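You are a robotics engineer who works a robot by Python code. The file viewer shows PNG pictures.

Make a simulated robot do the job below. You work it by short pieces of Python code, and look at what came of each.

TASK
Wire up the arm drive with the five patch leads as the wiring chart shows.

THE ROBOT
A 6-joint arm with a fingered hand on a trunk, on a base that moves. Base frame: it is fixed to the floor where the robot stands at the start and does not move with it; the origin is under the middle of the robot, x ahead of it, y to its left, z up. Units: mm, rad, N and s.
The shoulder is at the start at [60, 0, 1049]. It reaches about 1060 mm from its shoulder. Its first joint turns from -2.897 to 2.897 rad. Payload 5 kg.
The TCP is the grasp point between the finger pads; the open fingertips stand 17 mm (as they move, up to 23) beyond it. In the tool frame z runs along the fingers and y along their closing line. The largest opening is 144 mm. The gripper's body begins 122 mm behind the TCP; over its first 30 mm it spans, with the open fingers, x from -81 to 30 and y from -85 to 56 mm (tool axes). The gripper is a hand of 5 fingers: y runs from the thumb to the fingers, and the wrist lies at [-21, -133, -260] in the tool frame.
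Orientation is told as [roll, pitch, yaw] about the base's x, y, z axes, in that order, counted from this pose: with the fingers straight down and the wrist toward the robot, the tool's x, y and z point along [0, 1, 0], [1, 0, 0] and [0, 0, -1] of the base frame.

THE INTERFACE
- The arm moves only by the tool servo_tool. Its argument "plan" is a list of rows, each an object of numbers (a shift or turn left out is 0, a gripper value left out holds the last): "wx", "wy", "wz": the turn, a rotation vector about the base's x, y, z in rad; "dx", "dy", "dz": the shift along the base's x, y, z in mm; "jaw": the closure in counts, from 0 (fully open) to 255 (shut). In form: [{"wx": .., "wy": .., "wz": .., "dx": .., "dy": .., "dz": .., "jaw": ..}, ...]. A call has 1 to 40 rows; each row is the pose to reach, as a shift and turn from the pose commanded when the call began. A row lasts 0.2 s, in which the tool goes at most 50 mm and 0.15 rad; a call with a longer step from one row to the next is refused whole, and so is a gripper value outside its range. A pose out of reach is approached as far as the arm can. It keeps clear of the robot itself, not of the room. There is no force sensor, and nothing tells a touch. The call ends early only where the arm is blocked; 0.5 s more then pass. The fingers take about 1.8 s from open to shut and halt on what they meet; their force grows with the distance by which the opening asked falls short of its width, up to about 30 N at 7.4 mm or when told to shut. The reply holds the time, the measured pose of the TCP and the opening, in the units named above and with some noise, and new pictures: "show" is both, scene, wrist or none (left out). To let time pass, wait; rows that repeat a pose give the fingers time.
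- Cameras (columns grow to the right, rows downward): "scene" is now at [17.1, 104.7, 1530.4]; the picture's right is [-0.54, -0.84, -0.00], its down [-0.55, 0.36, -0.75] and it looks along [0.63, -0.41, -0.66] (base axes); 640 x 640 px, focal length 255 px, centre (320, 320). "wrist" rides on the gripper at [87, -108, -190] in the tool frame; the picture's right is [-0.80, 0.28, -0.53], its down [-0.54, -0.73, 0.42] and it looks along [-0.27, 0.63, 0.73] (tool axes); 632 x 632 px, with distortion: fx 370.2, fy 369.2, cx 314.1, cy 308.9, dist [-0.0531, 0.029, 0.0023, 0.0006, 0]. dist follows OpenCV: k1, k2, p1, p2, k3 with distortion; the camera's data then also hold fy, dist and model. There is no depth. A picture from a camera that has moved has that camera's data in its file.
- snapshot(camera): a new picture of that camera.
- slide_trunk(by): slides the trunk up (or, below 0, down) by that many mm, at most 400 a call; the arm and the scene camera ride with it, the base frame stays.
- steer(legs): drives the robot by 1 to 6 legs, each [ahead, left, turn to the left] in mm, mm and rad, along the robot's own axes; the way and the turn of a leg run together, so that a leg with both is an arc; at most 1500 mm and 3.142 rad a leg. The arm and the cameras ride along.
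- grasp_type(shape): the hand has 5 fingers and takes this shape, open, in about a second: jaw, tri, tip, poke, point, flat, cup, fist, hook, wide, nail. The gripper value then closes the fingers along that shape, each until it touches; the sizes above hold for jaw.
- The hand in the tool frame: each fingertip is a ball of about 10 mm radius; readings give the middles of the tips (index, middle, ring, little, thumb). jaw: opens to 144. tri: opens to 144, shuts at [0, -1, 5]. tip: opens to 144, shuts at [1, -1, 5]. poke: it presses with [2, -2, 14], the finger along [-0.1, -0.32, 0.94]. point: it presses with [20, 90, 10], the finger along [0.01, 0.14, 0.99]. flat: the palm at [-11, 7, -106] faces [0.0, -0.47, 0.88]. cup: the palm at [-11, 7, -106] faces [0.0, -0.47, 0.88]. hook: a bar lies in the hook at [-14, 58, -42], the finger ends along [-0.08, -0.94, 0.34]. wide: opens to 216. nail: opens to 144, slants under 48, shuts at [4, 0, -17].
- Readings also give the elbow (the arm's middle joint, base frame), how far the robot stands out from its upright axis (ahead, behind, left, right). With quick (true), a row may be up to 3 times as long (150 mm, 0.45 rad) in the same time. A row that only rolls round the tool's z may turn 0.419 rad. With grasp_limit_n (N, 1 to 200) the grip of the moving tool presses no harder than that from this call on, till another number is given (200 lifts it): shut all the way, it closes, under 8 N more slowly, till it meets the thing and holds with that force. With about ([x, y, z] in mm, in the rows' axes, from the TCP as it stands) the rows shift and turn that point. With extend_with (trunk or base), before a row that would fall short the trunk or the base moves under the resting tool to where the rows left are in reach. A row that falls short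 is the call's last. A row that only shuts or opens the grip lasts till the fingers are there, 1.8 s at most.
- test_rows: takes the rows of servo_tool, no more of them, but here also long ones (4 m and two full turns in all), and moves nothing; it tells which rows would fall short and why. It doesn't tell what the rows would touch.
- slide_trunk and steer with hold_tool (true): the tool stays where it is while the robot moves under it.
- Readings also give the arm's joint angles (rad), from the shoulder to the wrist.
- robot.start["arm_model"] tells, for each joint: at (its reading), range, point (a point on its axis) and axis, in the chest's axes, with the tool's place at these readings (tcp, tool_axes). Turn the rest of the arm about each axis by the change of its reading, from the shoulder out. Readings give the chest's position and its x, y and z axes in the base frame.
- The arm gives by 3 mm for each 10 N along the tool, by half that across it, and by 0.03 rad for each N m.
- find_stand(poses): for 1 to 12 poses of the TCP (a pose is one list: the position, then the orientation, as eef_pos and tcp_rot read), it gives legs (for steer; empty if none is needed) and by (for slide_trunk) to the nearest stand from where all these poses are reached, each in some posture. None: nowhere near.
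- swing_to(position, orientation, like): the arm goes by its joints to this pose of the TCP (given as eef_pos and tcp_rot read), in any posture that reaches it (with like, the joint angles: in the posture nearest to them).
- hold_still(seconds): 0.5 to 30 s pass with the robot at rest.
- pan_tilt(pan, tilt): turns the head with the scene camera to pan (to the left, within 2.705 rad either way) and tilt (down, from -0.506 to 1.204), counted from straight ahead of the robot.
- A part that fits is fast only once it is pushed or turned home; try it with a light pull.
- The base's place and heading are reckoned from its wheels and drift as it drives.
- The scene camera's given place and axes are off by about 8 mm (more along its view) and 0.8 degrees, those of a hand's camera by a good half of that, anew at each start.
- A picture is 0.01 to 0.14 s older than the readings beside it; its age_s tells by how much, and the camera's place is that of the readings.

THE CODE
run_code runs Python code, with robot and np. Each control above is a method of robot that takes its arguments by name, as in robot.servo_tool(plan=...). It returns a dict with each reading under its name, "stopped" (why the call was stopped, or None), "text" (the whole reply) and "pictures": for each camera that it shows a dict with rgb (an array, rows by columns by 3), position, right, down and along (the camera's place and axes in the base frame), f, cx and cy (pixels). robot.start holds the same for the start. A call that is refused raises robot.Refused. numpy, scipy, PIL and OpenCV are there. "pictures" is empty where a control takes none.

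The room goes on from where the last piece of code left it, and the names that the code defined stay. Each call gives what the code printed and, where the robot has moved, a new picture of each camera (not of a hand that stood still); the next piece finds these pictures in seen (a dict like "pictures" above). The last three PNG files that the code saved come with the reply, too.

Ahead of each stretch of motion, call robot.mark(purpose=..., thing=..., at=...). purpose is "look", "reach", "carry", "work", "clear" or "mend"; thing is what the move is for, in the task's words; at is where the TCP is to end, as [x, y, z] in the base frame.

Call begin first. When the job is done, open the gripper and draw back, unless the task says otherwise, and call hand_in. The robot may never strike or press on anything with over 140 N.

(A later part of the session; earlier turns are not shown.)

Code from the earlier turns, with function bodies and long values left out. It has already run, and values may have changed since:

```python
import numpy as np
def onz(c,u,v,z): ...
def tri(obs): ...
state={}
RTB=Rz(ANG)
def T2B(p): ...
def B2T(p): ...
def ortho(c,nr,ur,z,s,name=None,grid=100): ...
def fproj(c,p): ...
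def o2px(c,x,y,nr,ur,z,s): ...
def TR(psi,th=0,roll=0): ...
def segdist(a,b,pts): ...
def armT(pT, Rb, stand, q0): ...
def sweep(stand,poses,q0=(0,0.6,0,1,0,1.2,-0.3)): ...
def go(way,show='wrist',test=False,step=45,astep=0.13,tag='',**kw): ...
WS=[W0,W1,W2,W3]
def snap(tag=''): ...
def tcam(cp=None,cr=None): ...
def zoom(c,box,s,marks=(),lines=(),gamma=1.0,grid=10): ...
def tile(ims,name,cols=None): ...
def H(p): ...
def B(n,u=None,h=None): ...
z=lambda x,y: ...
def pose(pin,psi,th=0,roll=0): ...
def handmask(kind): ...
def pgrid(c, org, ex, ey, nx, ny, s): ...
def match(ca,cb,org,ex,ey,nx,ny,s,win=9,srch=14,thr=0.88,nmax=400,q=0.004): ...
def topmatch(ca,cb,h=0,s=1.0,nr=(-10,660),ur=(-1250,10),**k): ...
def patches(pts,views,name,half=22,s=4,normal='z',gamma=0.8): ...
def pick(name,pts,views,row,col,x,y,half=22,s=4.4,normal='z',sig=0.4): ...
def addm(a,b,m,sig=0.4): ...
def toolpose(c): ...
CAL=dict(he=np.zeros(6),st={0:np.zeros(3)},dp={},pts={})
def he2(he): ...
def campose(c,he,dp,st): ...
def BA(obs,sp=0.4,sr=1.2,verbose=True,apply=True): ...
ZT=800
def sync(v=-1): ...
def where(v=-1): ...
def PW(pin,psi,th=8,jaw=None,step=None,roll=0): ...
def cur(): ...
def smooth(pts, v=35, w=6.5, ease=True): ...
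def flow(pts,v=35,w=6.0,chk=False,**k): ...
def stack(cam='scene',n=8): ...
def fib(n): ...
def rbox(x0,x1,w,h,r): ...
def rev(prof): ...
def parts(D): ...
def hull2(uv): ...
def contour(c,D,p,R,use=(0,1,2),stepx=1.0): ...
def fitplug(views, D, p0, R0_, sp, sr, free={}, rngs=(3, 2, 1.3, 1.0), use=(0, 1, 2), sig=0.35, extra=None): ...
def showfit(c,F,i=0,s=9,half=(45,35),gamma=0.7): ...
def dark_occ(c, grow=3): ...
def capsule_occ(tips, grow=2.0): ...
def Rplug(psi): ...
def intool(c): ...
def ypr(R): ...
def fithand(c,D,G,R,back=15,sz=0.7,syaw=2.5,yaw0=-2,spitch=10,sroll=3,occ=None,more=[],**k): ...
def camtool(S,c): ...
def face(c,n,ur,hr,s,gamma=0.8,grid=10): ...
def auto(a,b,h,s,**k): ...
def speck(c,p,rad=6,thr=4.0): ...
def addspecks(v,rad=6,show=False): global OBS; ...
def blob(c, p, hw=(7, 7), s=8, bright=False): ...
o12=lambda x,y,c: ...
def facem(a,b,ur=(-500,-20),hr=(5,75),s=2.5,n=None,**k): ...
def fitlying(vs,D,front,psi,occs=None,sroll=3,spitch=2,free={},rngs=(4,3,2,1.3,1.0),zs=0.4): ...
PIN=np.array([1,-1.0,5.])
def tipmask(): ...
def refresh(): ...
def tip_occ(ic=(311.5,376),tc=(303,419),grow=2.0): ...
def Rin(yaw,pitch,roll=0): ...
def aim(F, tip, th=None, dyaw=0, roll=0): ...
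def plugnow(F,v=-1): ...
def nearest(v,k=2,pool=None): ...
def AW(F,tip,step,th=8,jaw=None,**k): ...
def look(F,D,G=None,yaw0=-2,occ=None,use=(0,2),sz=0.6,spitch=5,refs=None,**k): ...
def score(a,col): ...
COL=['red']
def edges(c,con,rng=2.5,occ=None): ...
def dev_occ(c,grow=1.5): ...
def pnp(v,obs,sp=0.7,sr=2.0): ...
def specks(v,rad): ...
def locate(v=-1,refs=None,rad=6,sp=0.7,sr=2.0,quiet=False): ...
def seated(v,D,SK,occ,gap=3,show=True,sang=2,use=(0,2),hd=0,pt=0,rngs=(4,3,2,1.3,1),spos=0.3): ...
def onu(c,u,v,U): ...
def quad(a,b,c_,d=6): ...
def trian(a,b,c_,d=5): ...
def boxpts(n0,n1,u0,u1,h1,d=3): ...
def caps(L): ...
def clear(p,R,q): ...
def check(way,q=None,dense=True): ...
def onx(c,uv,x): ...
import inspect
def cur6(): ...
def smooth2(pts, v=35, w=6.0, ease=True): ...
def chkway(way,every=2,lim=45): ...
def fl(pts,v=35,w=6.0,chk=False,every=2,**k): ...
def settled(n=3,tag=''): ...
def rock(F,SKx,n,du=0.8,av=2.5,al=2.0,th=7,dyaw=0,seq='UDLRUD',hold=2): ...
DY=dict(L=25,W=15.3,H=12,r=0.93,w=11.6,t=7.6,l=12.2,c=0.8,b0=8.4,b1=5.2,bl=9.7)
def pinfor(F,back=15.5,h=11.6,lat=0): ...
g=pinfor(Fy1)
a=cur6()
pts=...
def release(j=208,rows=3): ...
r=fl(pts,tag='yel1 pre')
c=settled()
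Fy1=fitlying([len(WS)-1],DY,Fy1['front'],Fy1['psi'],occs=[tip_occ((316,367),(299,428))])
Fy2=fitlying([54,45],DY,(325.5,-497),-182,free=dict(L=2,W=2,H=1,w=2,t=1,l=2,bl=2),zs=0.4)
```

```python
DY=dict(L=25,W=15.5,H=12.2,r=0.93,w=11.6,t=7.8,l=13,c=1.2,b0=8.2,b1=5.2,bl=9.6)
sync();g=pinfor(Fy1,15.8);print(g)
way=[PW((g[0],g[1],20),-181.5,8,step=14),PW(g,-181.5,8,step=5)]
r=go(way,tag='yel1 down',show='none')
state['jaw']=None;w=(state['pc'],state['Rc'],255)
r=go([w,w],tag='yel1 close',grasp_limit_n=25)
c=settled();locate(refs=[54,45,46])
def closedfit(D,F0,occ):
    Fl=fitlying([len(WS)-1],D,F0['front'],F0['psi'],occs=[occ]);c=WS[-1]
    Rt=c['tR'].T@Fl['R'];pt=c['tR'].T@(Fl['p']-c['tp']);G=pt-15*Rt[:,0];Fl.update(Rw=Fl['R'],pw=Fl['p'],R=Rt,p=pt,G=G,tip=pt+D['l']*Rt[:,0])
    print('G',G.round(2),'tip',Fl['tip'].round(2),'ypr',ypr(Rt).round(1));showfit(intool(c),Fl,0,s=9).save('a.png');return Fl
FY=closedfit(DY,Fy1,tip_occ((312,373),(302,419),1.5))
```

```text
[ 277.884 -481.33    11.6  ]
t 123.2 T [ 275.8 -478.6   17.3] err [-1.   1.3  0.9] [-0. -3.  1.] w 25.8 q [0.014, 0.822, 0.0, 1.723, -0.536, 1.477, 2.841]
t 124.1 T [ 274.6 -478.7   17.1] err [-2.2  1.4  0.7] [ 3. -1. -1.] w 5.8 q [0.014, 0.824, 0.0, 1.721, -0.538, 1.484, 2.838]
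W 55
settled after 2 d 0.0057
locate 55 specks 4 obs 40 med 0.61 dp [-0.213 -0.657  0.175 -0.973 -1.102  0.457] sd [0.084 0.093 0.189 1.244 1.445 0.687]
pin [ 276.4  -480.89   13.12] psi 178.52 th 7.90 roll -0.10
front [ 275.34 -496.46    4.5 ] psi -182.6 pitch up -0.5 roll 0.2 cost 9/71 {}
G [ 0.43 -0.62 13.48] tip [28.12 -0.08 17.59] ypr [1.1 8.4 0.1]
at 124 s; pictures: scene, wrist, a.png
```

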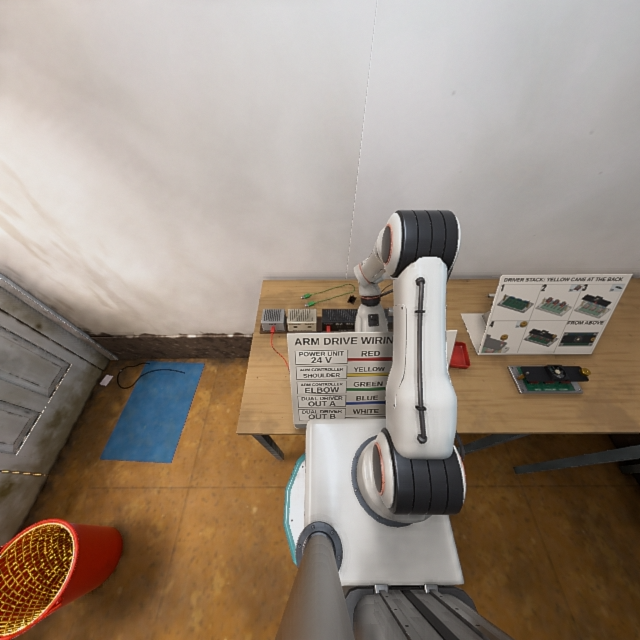

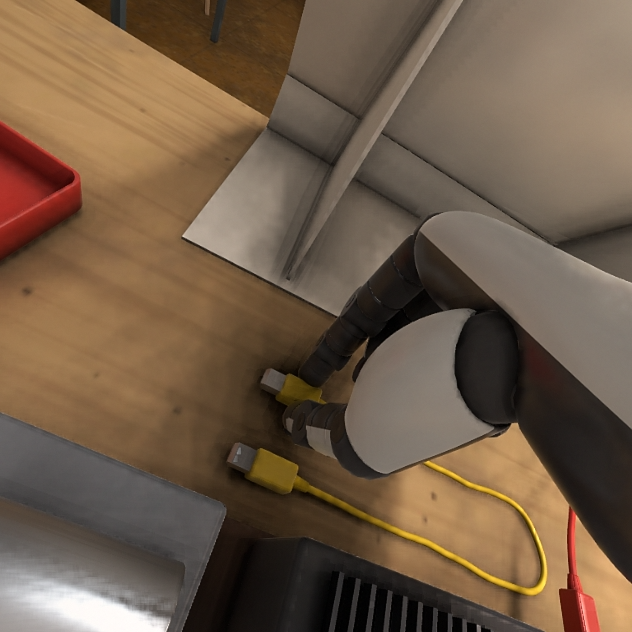

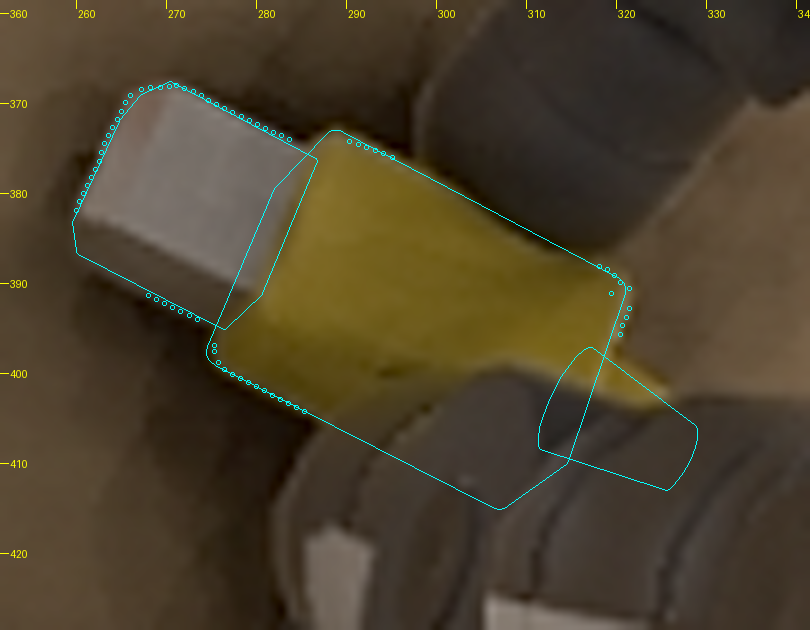

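```python
print({k:H(CAL['pts'][k]).round(2) for k in('24V','SH','EL')},state['r']['fingertips'])
def rectsock(v,u,n=359.6):
    s=10;im,mk,uv=pgrid(WS[v],(n,u+14,52),(0,-1,0),(0,0,-1),28*s,24*s,s);g=im.astype(float).mean(2)
    bg=np.median(np.r_[g[:, :25].ravel(),g[:,-25:].ravel()]);fg=np.median(g[100:140,110:170]);m=np.clip((bg-g)/(bg-fg),0,1);m=np.where(m>0.25,m,0);m[:35]=0;m[-35:]=0
    yy,xx=np.indices(m.shape);cu,ch=u+14-(m*xx).sum()/m.sum()/s,52-(m*yy).sum()/m.sum()/s
    return fproj(WS[v],B(n,cu,ch))[0],(round(cu,2),round(ch,2),round(m.sum()/s/s))
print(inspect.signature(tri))
for u in(-173,-227):
    o=[(v,)+rectsock(v,u) for v in(3,12,48)];print(u,[(x[0],x[2]) for x in o])
SKS=np.array([359.6,-173.0,39.8]);SKE=np.array([359.6,-227.0,39.8])
sync()
p,R,psi,th=aim(FY,(350,SKS[1],SKS[2]),th=8);pin=H(p+R@PIN);print(pin,psi)
pts=[(274,-479,55,-178,8,0),(272,-445,190,-155,8,0),(275,-330,240,-120,8,0),(285,-205,165,-95,8,0),(303,-174,68,psi,8,0),(*pin,psi,8,0)]
fl(pts,v=42,chk=True)
```

```text
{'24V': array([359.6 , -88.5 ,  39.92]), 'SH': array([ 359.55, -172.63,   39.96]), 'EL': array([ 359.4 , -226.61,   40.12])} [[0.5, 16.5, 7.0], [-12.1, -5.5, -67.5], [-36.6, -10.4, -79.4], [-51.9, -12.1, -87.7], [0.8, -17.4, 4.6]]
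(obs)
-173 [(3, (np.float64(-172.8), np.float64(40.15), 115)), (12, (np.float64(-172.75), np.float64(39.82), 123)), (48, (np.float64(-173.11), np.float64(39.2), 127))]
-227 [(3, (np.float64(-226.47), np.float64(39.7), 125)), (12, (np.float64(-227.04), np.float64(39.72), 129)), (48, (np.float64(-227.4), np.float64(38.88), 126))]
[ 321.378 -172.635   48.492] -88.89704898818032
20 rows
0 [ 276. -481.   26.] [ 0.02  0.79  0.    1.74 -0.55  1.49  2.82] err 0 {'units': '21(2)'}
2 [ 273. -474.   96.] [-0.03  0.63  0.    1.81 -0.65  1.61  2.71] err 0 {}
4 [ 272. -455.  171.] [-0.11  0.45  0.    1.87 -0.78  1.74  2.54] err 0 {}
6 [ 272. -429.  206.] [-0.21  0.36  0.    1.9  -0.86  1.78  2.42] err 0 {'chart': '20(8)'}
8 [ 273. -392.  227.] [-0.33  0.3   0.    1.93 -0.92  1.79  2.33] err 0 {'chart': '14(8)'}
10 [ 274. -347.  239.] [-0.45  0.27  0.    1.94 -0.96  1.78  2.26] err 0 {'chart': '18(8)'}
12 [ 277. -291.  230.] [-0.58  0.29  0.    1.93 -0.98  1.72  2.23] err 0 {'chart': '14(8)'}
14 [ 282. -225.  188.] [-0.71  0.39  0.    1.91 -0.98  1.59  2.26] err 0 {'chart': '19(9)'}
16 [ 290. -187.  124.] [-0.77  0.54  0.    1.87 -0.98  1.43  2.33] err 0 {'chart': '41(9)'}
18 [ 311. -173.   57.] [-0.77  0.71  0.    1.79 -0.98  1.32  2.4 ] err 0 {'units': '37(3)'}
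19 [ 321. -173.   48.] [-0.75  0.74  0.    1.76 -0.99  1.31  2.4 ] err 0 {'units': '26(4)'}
at 124 s; pictures: none, as the robot has not moved
```

```python
SKS=np.array([359.6,-172.7,39.9]);SKE=np.array([359.6,-226.7,39.9])
p,R,psi,th=aim(FY,(350,SKS[1],SKS[2]),th=8);pin=H(p+R@PIN)
pts=[(276,-479,55,-178,8,0),(282,-445,185,-155,8,0),(286,-330,232,-120,8,0),(290,-205,160,-95,8,0),(303,-174,66,psi,8,0),(*pin,psi,8,0)]
robot.mark(purpose='carry',thing='yellow lead, first plug, to the controller SHOULDER socket',at=list(map(float,p)))
r=fl(pts,v=38,tag='yel1 front')
c=settled()
FY2=look(FY,DY,G=FY['G']+[0,0,0.4],refs=[48,49,44],yaw0=1,occ=tip_occ((312,373),(302,419),1.5),use=(0,1,2),spitch=4)
showfit(intool(c),FY2,0,s=9).save('a.png')
```

```text
t 128.9 T [ 320.3 -170.5   51.5] err [ 1.1  2.7 -1.9] [ 3.  5. -6.] w 6.8 q [-0.752, 0.754, 0.0, 1.735, -0.981, 1.323, 2.386]
W 56
settled after 3 d 0.0031
locate 56 specks 15 obs 115 med 0.55 dp [ 0.844  0.085  0.212  0.22  -0.494  0.7  ] sd [0.104 0.109 0.244 0.498 0.707 0.295]
pin [ 322.94 -169.95   46.59] psi -89.25 th 7.82 roll -0.12
G [ 2.28 -0.26 13.76] tip [29.84  3.64 16.79] ypr [ 8.   6.3 -0.5] sd [0.17 0.51 0.92 2.61 2.75 1.73] cost 12/75
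tip [ 353.18 -174.17   38.83] heading left -7.3 pitch up 1.5 roll -0.2
at 129 s; pictures: scene, wrist, a.png
```

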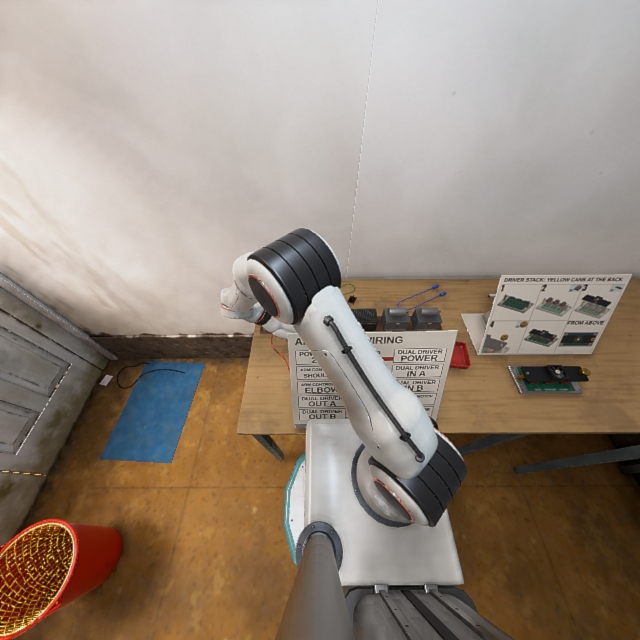

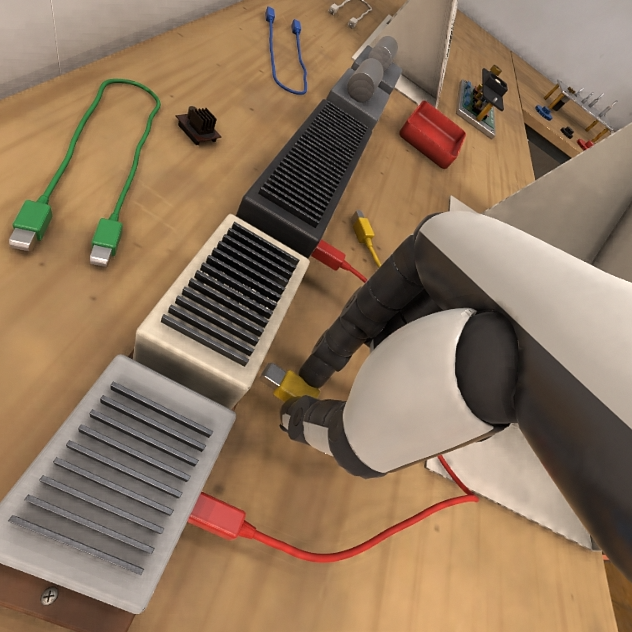

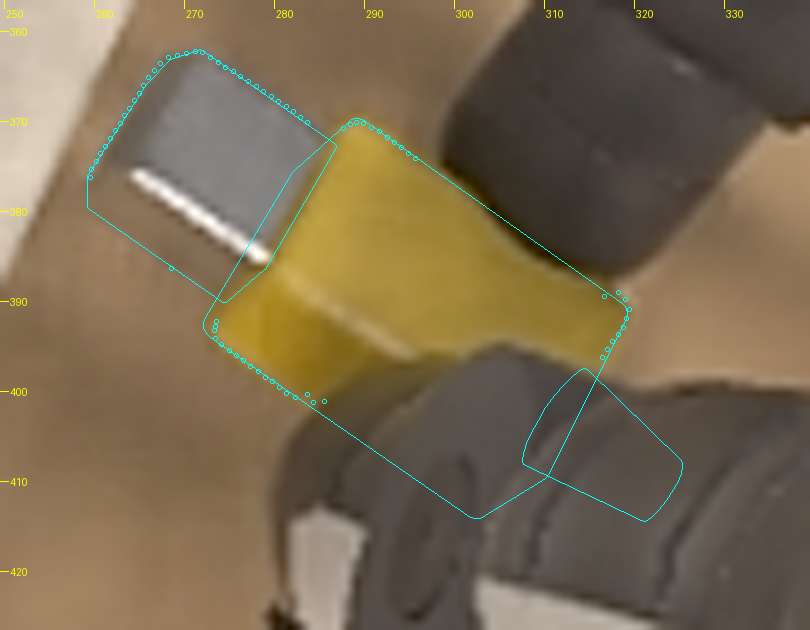

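```python
robot.mark(purpose='work',thing='push yellow plug into the controller SHOULDER socket',at=list(map(float,aim(FY2,(372.6,SKS[1],SKS[2]),th=7.5)[0])))
sync()
way=[AW(FY2,(354.5,SKS[1],39.9),4,th=7.5),AW(FY2,(357,SKS[1],39.9),2.5,th=7.5),AW(FY2,(363,SKS[1]+0.2,39.9),2,th=7.5)]
r=go(way,tag='yel1 in1')
c=settled();locate(refs=[56]);plugnow(FY2)
OY=tip_occ((312,373),(301,417),1.2)
F4=fithand(c,DY,FY2['G'],FY2['R'],sz=0.5,syaw=20,spitch=4,sroll=4,occ=OY|dev_occ(c,2.5),use=(0,1,2));plugnow(F4)
showfit(intool(c),F4,0,s=9).save('a.png')
```

```text
t 130.6 T [ 328.9 -174.9   52.1] err [-2.4 -1.2 -0.5] [-1.  2.  9.] w 7.6 q [-0.745, 0.724, 0.0, 1.787, -1.037, 1.241, 2.353]
W 57
settled after 1 d 0.0034
locate 57 specks 16 obs 99 med 0.34 dp [ 0.857  1.441 -0.908  1.276 -0.165  1.501] sd [0.078 0.127 0.214 0.351 0.626 0.259]
pin [ 331.03 -173.36   48.17] psi -81.58 th 7.57 roll -0.04
tip [ 361.53 -173.53   40.28] heading left 0.4 pitch up 1.3 roll -0.3
G [ 1.24 -0.13 13.79] tip [29.13  1.43 15.79] ypr [3.2 4.1 2. ] sd [0.21 0.51 0.93 2.61 2.89 1.77] cost 6/47
tip [ 360.38 -171.47   41.18] heading left 5.2 pitch up 3.5 roll 2.2
at 131 s; pictures: scene, wrist, a.png
```

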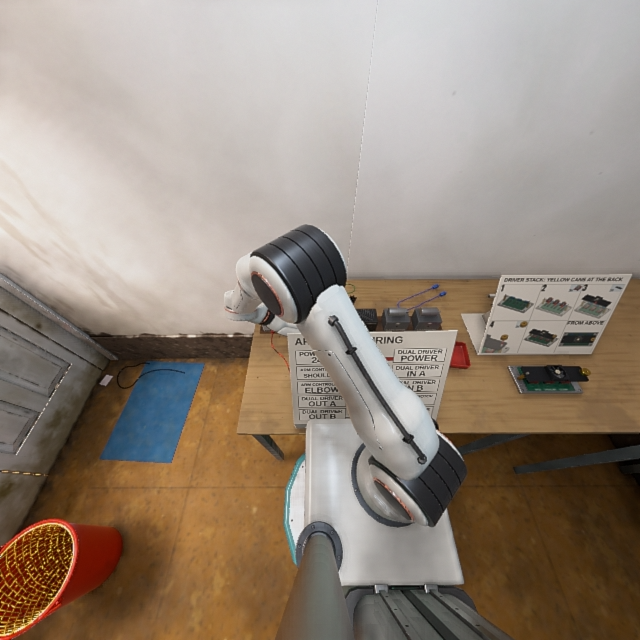

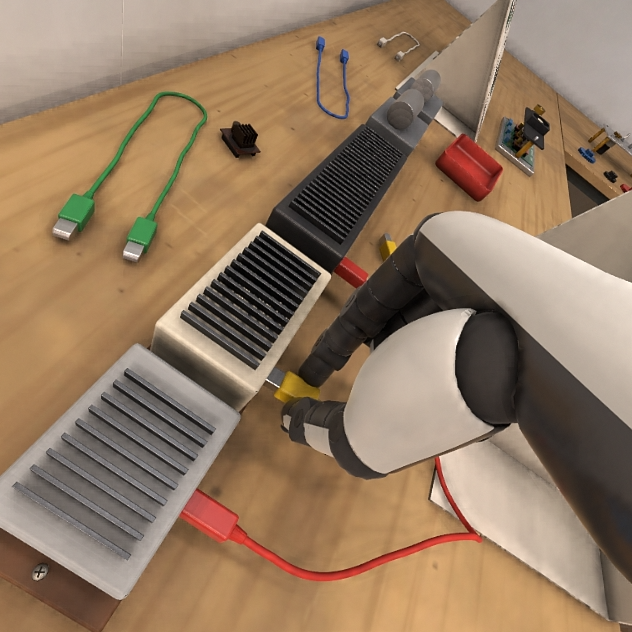

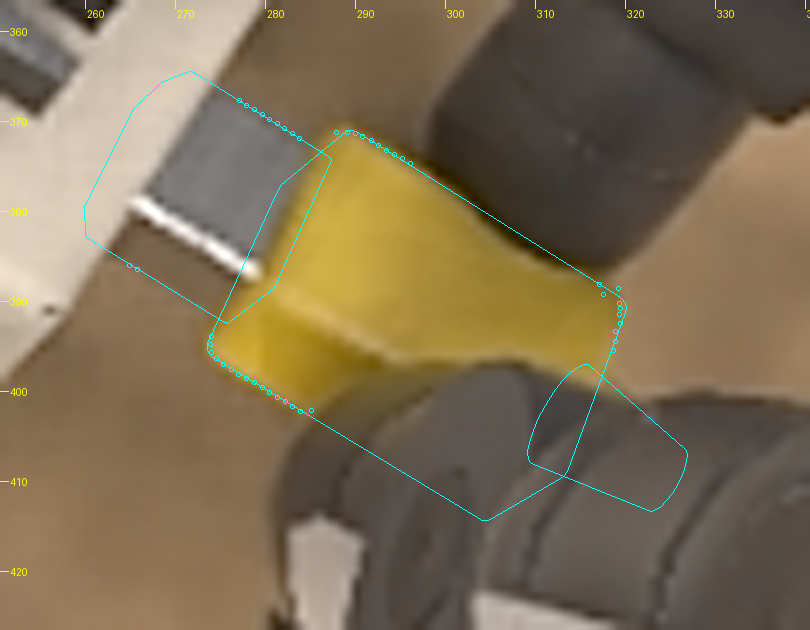

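```python
sync()
def walk(F,SKx,seq,du=0.6,av=1.5,al=1.2,th=7.5,dyaw=0):
    off=dict(U=(0,av),D=(0,-av),L=(al,0),R=(-al,0),C=(0,0))
    return [AW(F,(n,SKx[1]+du+off[ch][0],SKx[2]+off[ch][1]),50,th=th,dyaw=dyaw) for ch,n in seq]
r=go(walk(FY2,SKS,[('C',363),('D',364.5),('D',365.5),('U',366),('U',366.5),('C',367),('C',367)],du=0.3,dyaw=-3),tag='yel1 in2')
c=settled();locate(refs=[57]);plugnow(FY2)
F4=fithand(c,DY,FY2['G'],F4['R'],sz=0.5,syaw=20,spitch=4,sroll=4,occ=OY|dev_occ(c,2.5),use=(0,1,2));plugnow(F4)
showfit(intool(c),F4,0,s=9).save('a.png')
```

```text
t 132.0 T [ 331.8 -173.5   53. ] err [-3.5 -1.4  0.4] [-2.  5. -4.] w 7.2 q [-0.74, 0.756, 0.0, 1.73, -1.012, 1.3, 2.34]
W 58
settled after 1 d 0.0030
locate 58 specks 15 obs 60 med 0.19 dp [-0.226 -0.141 -0.423 -0.893  1.461 -0.301] sd [0.083 0.126 0.232 0.4   0.656 0.277]
pin [ 334.18 -171.77   47.61] psi -85.32 th 7.26 roll 0.22
tip [ 364.56 -173.96   39.59] heading left -3.3 pitch up 1.0 roll -0.6
G [ 0.42  1.07 13.82] tip [28.36  1.55 15.64] ypr [1.  3.7 3. ] sd [0.22 0.52 0.88 2.8  2.6  1.77] cost 4/39
tip [ 362.78 -172.01   40.53] heading left 3.7 pitch up 3.5 roll 2.8
at 132 s; pictures: scene, wrist, a.png
```

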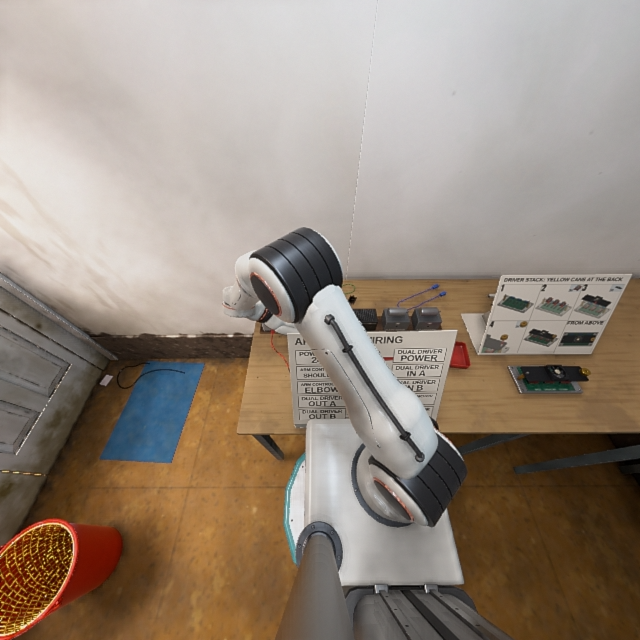

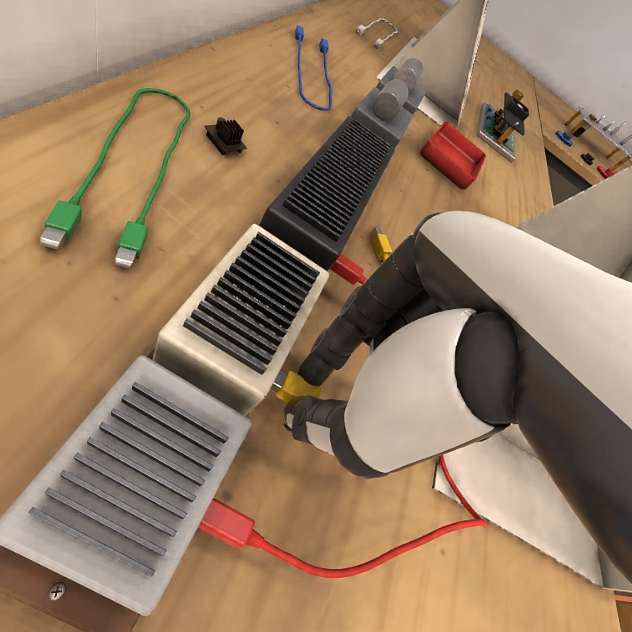

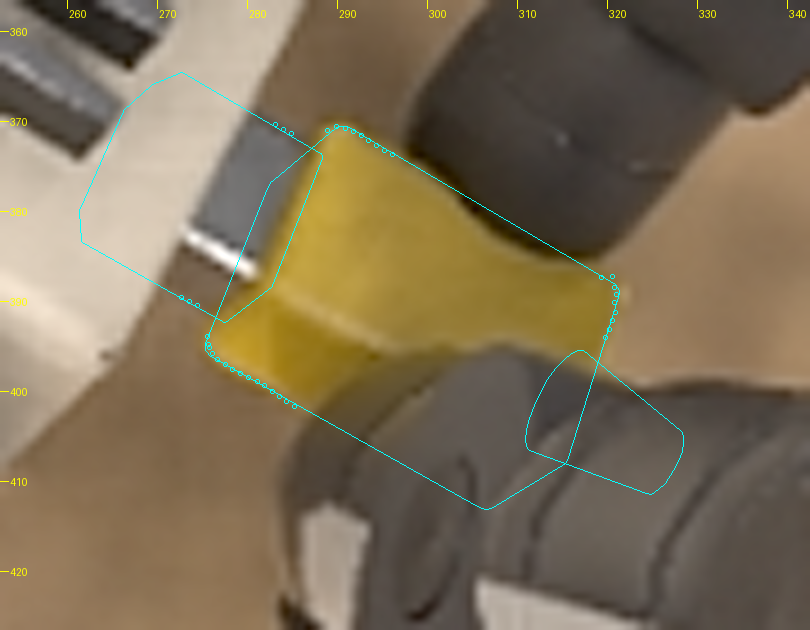

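```python
def W2(s,n0,n1): 
    ns=np.linspace(n0,n1,2*len(s));return [(s[i//2],ns[i]) for i in range(2*len(s))]+[('C',n1)]
r=go(walk(FY2,SKS,W2('LDURLD',367.5,371.5),du=1.2,av=2.3,al=1.8,dyaw=-5),tag='yel1 in3')
c=settled();locate(refs=[58]);plugnow(FY2)
F4=fithand(c,DY,F4['G'],F4['R'],sz=0.5,syaw=20,spitch=4,sroll=4,occ=tip_occ((312,372),(303,417),1.0)|dev_occ(c,2.5),use=(0,1,2));plugnow(F4)
showfit(intool(c),F4,0,s=9).save('a.png')
```

```text
t 135.1 T [ 336.3 -171.8   52.5] err [-3.7 -1.6 -0.1] [-8.  2. -9.] w 6.9 q [-0.737, 0.773, 0.0, 1.696, -1.004, 1.333, 2.342]
W 59
settled after 1 d 0.0037
locate 59 specks 14 obs 90 med 0.3 dp [ 0.128 -0.553  0.486 -0.881 -0.517 -0.522] sd [0.067 0.099 0.201 0.405 0.646 0.268]
pin [ 337.91 -170.39   47.49] psi -87.53 th 7.51 roll 0.37
tip [ 368.22 -173.77   39.6 ] heading left -5.5 pitch up 1.3 roll -0.7
G [-0.12  1.82 13.83] tip [27.8   1.32 15.81] ypr [-1.   4.1  2.3] sd [0.3  0.52 0.87 3.06 2.61 1.75] cost 4/29
tip [ 365.97 -171.55   40.29] heading left 3.5 pitch up 3.4 roll 1.9
at 135 s; pictures: scene, wrist, a.png
```

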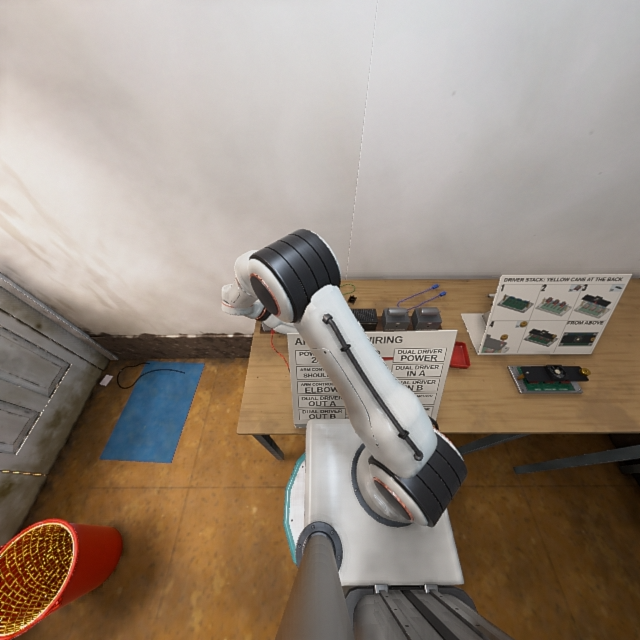

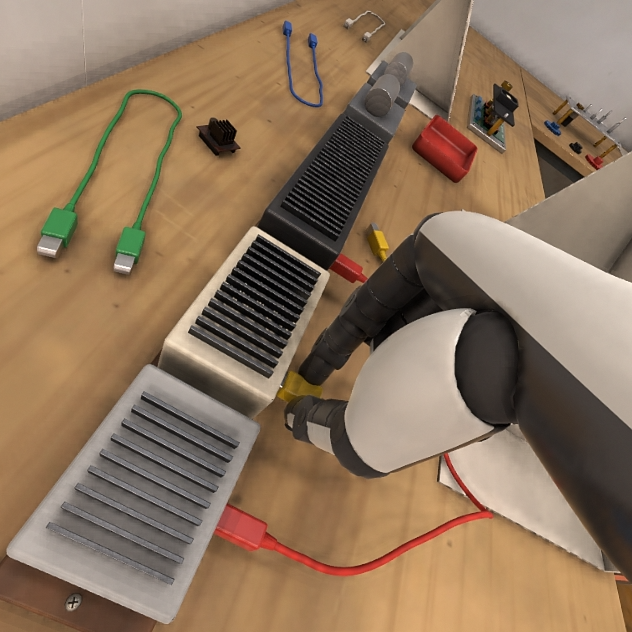

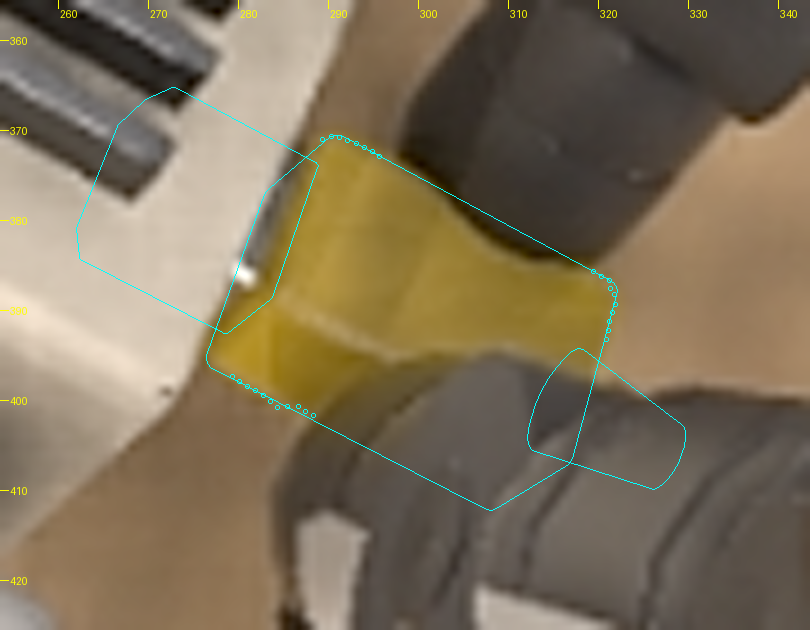

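```python
r=go(walk(FY2,SKS,W2('RULDRULD',372.5,378.5),du=1.0,av=2.3,al=1.8,dyaw=-5),tag='yel1 in4')
c=settled();locate(refs=[59]);plugnow(FY2)
F5=seated(-1,DY,SKS,tip_occ((312,372),(304,417),0.5),gap=1,sang=3)
zoom(c,(255,345,345,435),9).save('b.png')
```

```text
t 138.9 T [ 342.3 -172.3   53. ] err [-4.7 -1.7  0.4] [-5.  5. -8.] w 6.7 q [-0.728, 0.784, 0.0, 1.677, -1.005, 1.339, 2.327]
W 60
settled after 1 d 0.0022
locate 60 specks 13 obs 94 med 0.41 dp [-1.102  0.577  0.607  0.433  0.437 -1.065] sd [0.074 0.113 0.222 0.422 0.666 0.272]
pin [ 344.09 -170.63   47.33] psi -87.52 th 7.42 roll 0.35
tip [ 374.39 -174.01   39.39] heading left -5.5 pitch up 1.2 roll -0.7
front [ 359.35 -172.67   39.88] gap 0.25 +- 0.41 heading -0.1 pitch 0.6 roll 0.7 n 12 cost 3
in tool: axis at x=1 [ 1.    1.02 12.66] back 14.2 ypr [2.5 6.9 1. ]
at 139 s; pictures: scene, wrist, a.png, b.png
```

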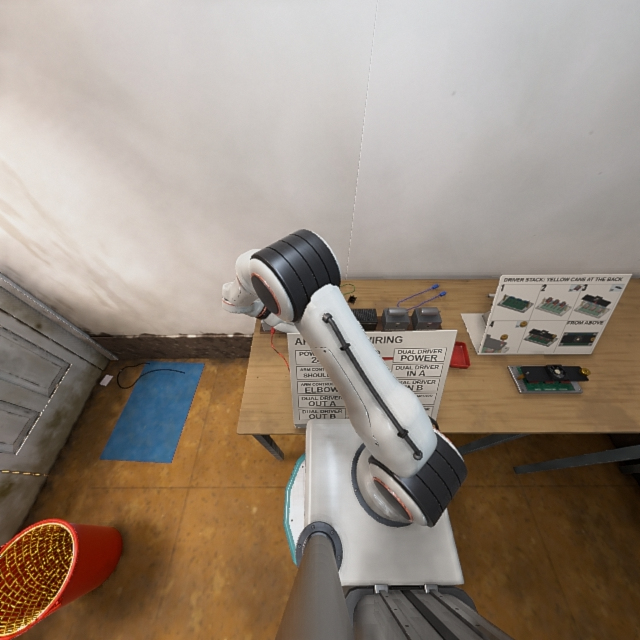

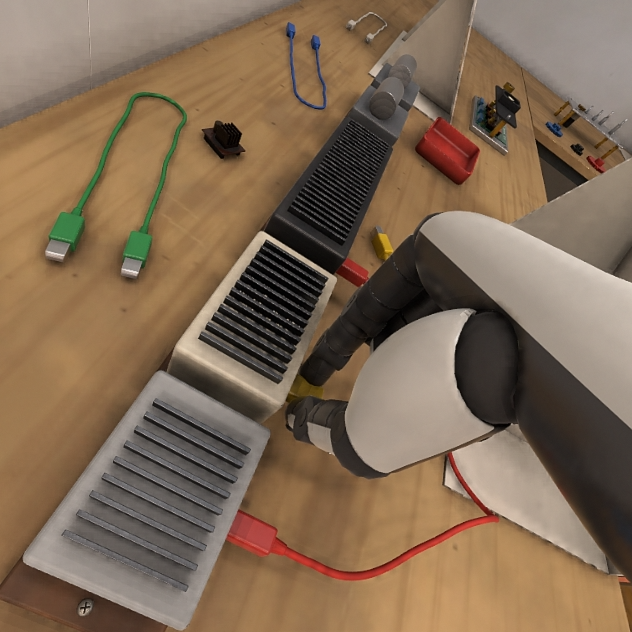

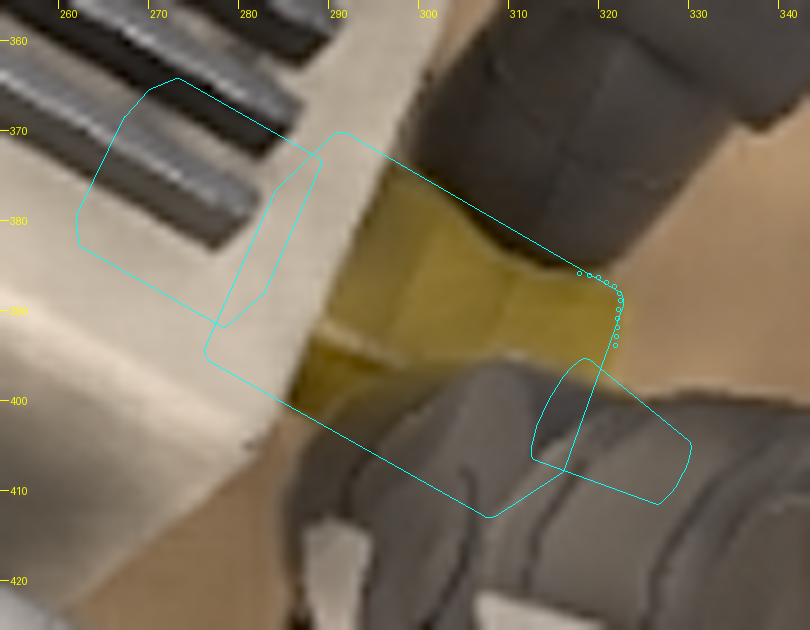

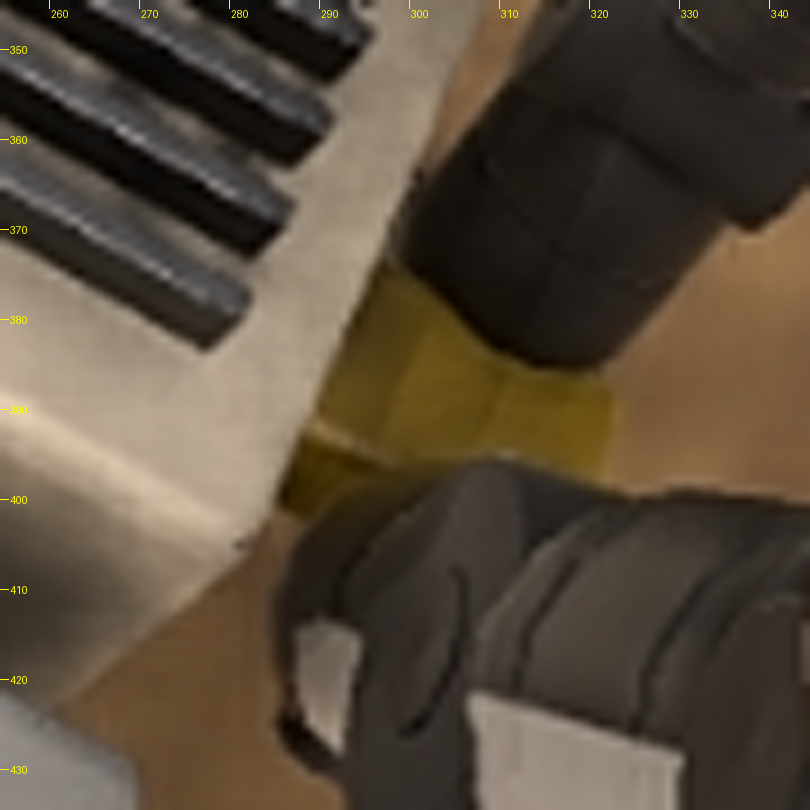

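```python
r=go(walk(FY2,SKS,W2('UD',379.5,380),du=1.0,av=2.0,al=1.8,dyaw=-5),tag='yel1 in5')
c=settled();locate(refs=[60]);plugnow(FY2)
F5=seated(-1,DY,SKS,tip_occ((312,372),(304,417),0.5),gap=0,sang=3)
```

```text
t 140.0 T [ 342.4 -171.6   51.7] err [-5.9 -0.8 -0.9] [ -6.   3. -10.] w 6.7 q [-0.726, 0.787, 0.0, 1.672, -1.005, 1.342, 2.323]
W 61
settled after 1 d 0.0032
locate 61 specks 13 obs 94 med 0.26 dp [-0.873  1.41   0.155  0.58  -1.843 -0.631] sd [0.052 0.084 0.175 0.365 0.627 0.249]
pin [ 344.88 -170.53   46.74] psi -87.60 th 7.39 roll 0.38
tip [ 375.17 -173.95   38.8 ] heading left -5.6 pitch up 1.2 roll -0.7
front [ 359.81 -172.65   39.87] gap -0.21 +- 0.37 heading -0.8 pitch 0.8 roll 0.3 n 12 cost 2
in tool: axis at x=1 [ 1.    0.92 12.14] back 13.9 ypr [3.2 6.6 0.6]
at 140 s; pictures: scene, wrist, a.png
```

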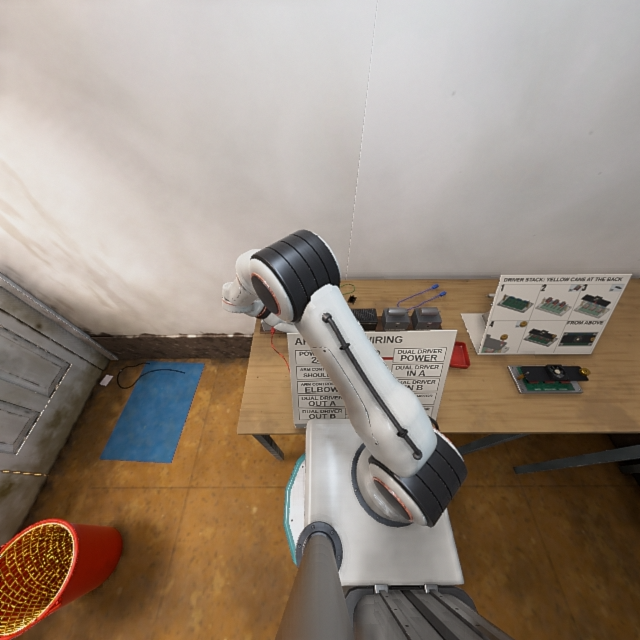

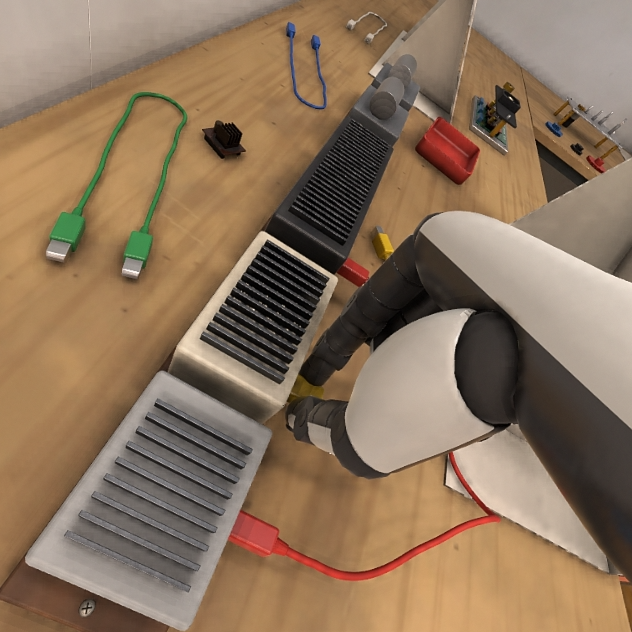

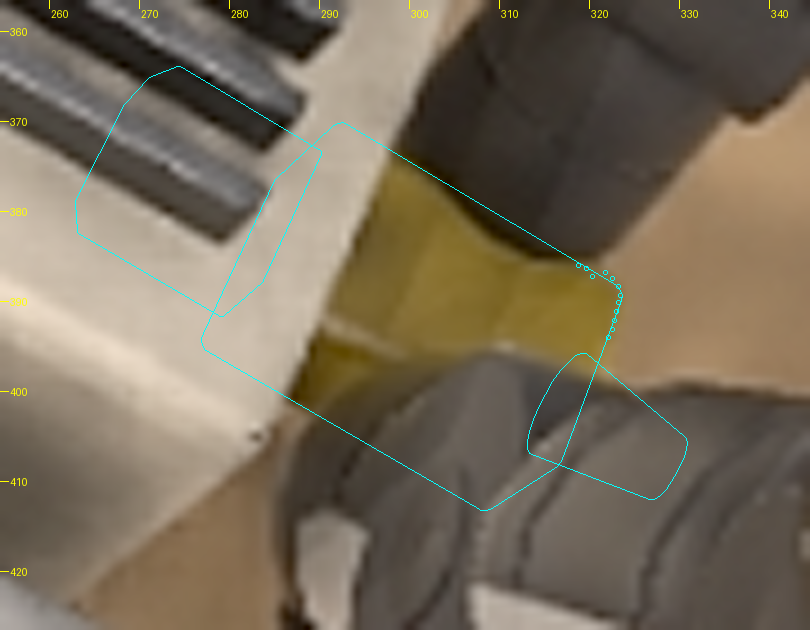

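```python
w=AW(FY2,(370.3,SKS[1]-0.5,39.6),3.5,th=7.5,dyaw=-5)
r=go([w,w],tag='yel1 pull')
c=settled();locate(refs=[60]);plugnow(FY2)
F5=seated(-1,DY,SKS,tip_occ((311,372),(301,417),0.5),gap=0,sang=3)
tile([zoom(WS[v],b,12) for v,b in((56,(335,200,395,275)),(62,(350,210,410,285)))],'b.png')
print(H(onz(WS[56],364,226,ZT+5)),H(onz(WS[56],358,213,ZT+5)))
```

```text
t 140.9 T [ 340.8 -171.3   52.8] err [ 2.3 -0.5  0.5] [-4. -3. -3.] w 6.8 q [-0.733, 0.773, 0.0, 1.695, -1.009, 1.325, 2.342]
W 62
settled after 1 d 0.0022
locate 62 specks 14 obs 102 med 0.32 dp [ 0.162 -0.782  0.936 -0.779  0.198 -0.021] sd [0.059 0.096 0.195 0.387 0.622 0.262]
pin [ 342.96 -170.51   47.65] psi -87.20 th 7.69 roll 0.18
tip [ 373.31 -173.7    39.84] heading left -5.2 pitch up 1.4 roll -0.5
front [ 359.31 -172.6    39.85] gap 0.29 +- 0.34 heading -1.2 pitch 0.9 roll 0.8 n 13 cost 3
in tool: axis at x=1 [ 1.   0.8 13.1] back 15.2 ypr [4.  6.8 0.9]
[ 313.789 -410.275    5.   ] [ 325.872 -425.61     5.   ]
at 141 s; pictures: scene, wrist, a.png, b.png
```

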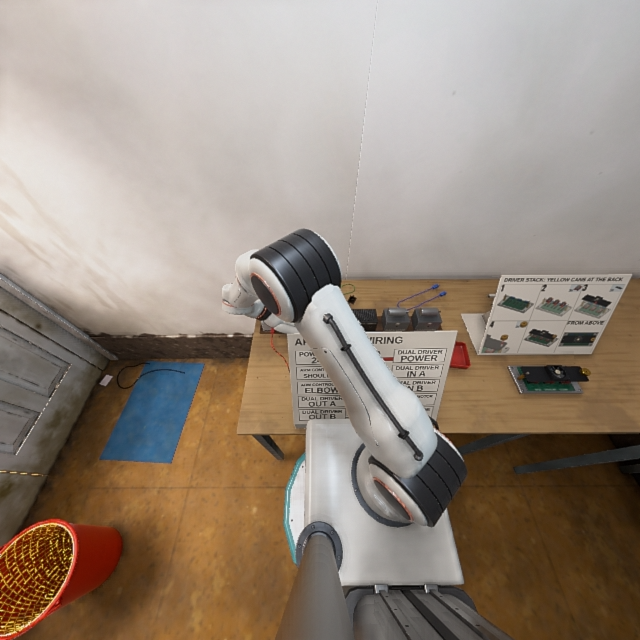

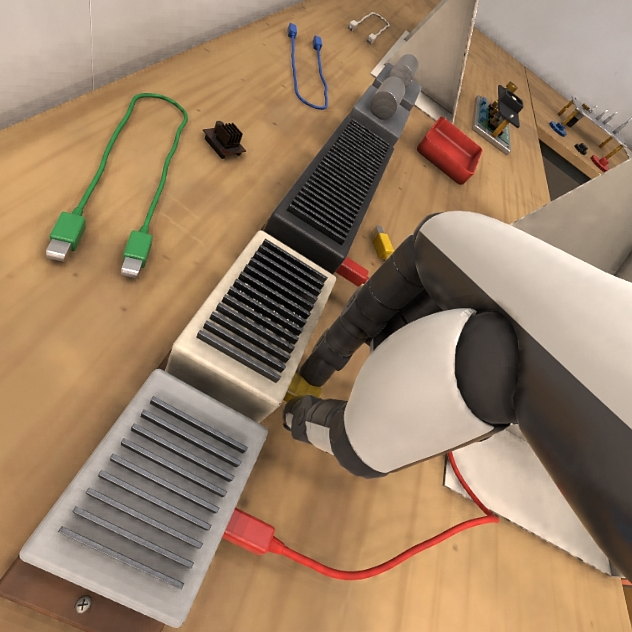

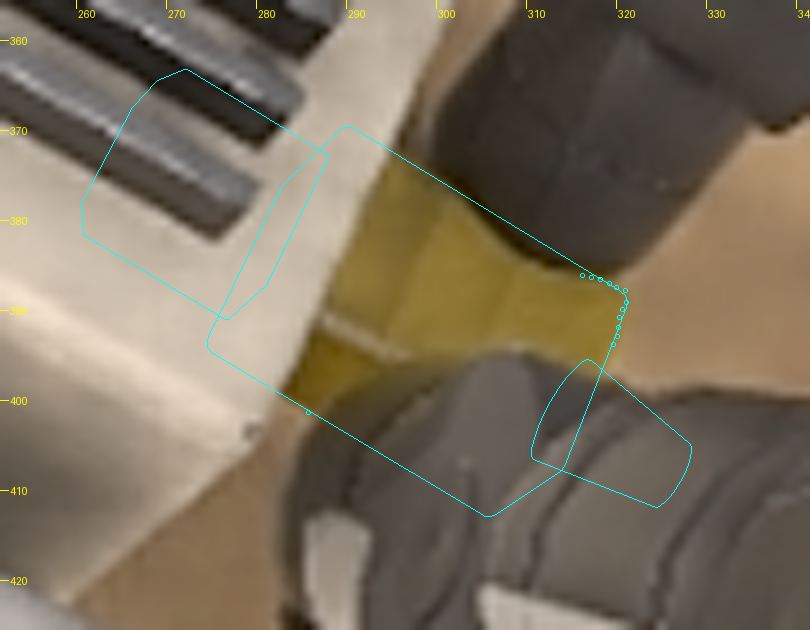

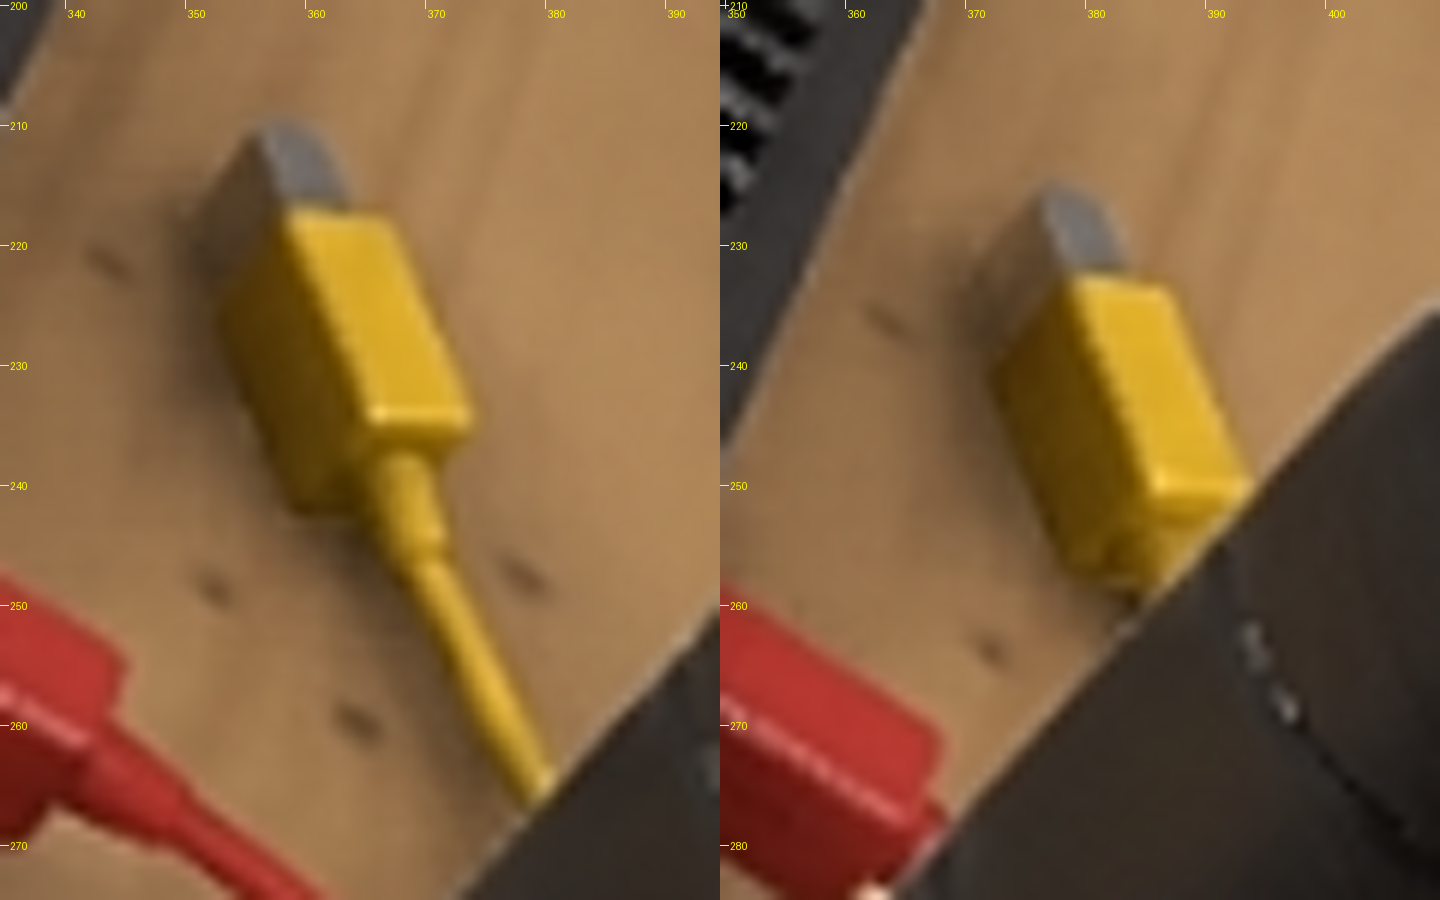

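```python
DYS=dict(DY);DYS.update(W=DY['H'],H=DY['W'],w=DY['t'],t=DY['w'])
Fs=fitlying([56,60,62],DYS,(316,-415),-140,occs=[None]*3,rngs=(6,4,3,2,1.3,1.0))
tile([showfit(WS[v],Fs,i,s=8,half=(30,35)) for i,v in enumerate([56,60,62])],'a.png')
g=pinfor(Fs,16,h=13.5,lat=7);print(g)
sync();a=cur6();print(np.round(a,1))
pts=[(a[0]-2,a[1],a[2]+24,a[3],8,0,204),(322,-230,100,-100,8,0,200),(305,-340,90,-125,8,0,200),(g[0],g[1],48,Fs['psi'],8,0,200)]
fl(pts,chk=True)
check([PW(g,Fs['psi'],8)],q=np.array([-0.2,0.6,0,2,-0.7,1.3,2.7]),dense=False)
```

```text
front [ 321.23 -411.05    6.13] psi -144.5 pitch up 0.1 roll 2.2 cost 27/196 {}
[ 306.238 -402.087   13.5  ]
[ 343.  -170.5   47.6  -87.2    7.7   -0.2]
13 rows
0 [ 342. -171.   59.] [-0.73  0.75  0.    1.71 -1.01  1.33  2.33] err 0 {'units': '5(3)'}
2 [ 331. -197.   93.] [-0.7   0.65  0.    1.77 -0.99  1.4   2.33] err 0 {'units': '28(0)'}
4 [ 317. -255.   99.] [-0.61  0.61  0.    1.83 -0.94  1.44  2.4 ] err 0 {'units': '39(0)'}
6 [ 308. -306.   95.] [-0.51  0.59  0.    1.87 -0.89  1.45  2.47] err 0 {'units': '41(0)'}
8 [ 305. -350.   87.] [-0.41  0.61  0.    1.86 -0.84  1.46  2.52] err 0 {'units': '37(0)'}
10 [ 305. -386.   64.] [-0.31  0.68  0.    1.82 -0.79  1.46  2.59] err 0 {'units': '23(0)'}
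12 [ 306. -402.   48.] [-0.26  0.72  0.    1.79 -0.76  1.46  2.63] err 0 {'units': '13(0)'}
[ 306. -402.   13.] [-0.26  0.8   0.    1.77 -0.74  1.39  2.67] err 0 {'units': '1(2)'}
at 141 s; pictures: a.png
```

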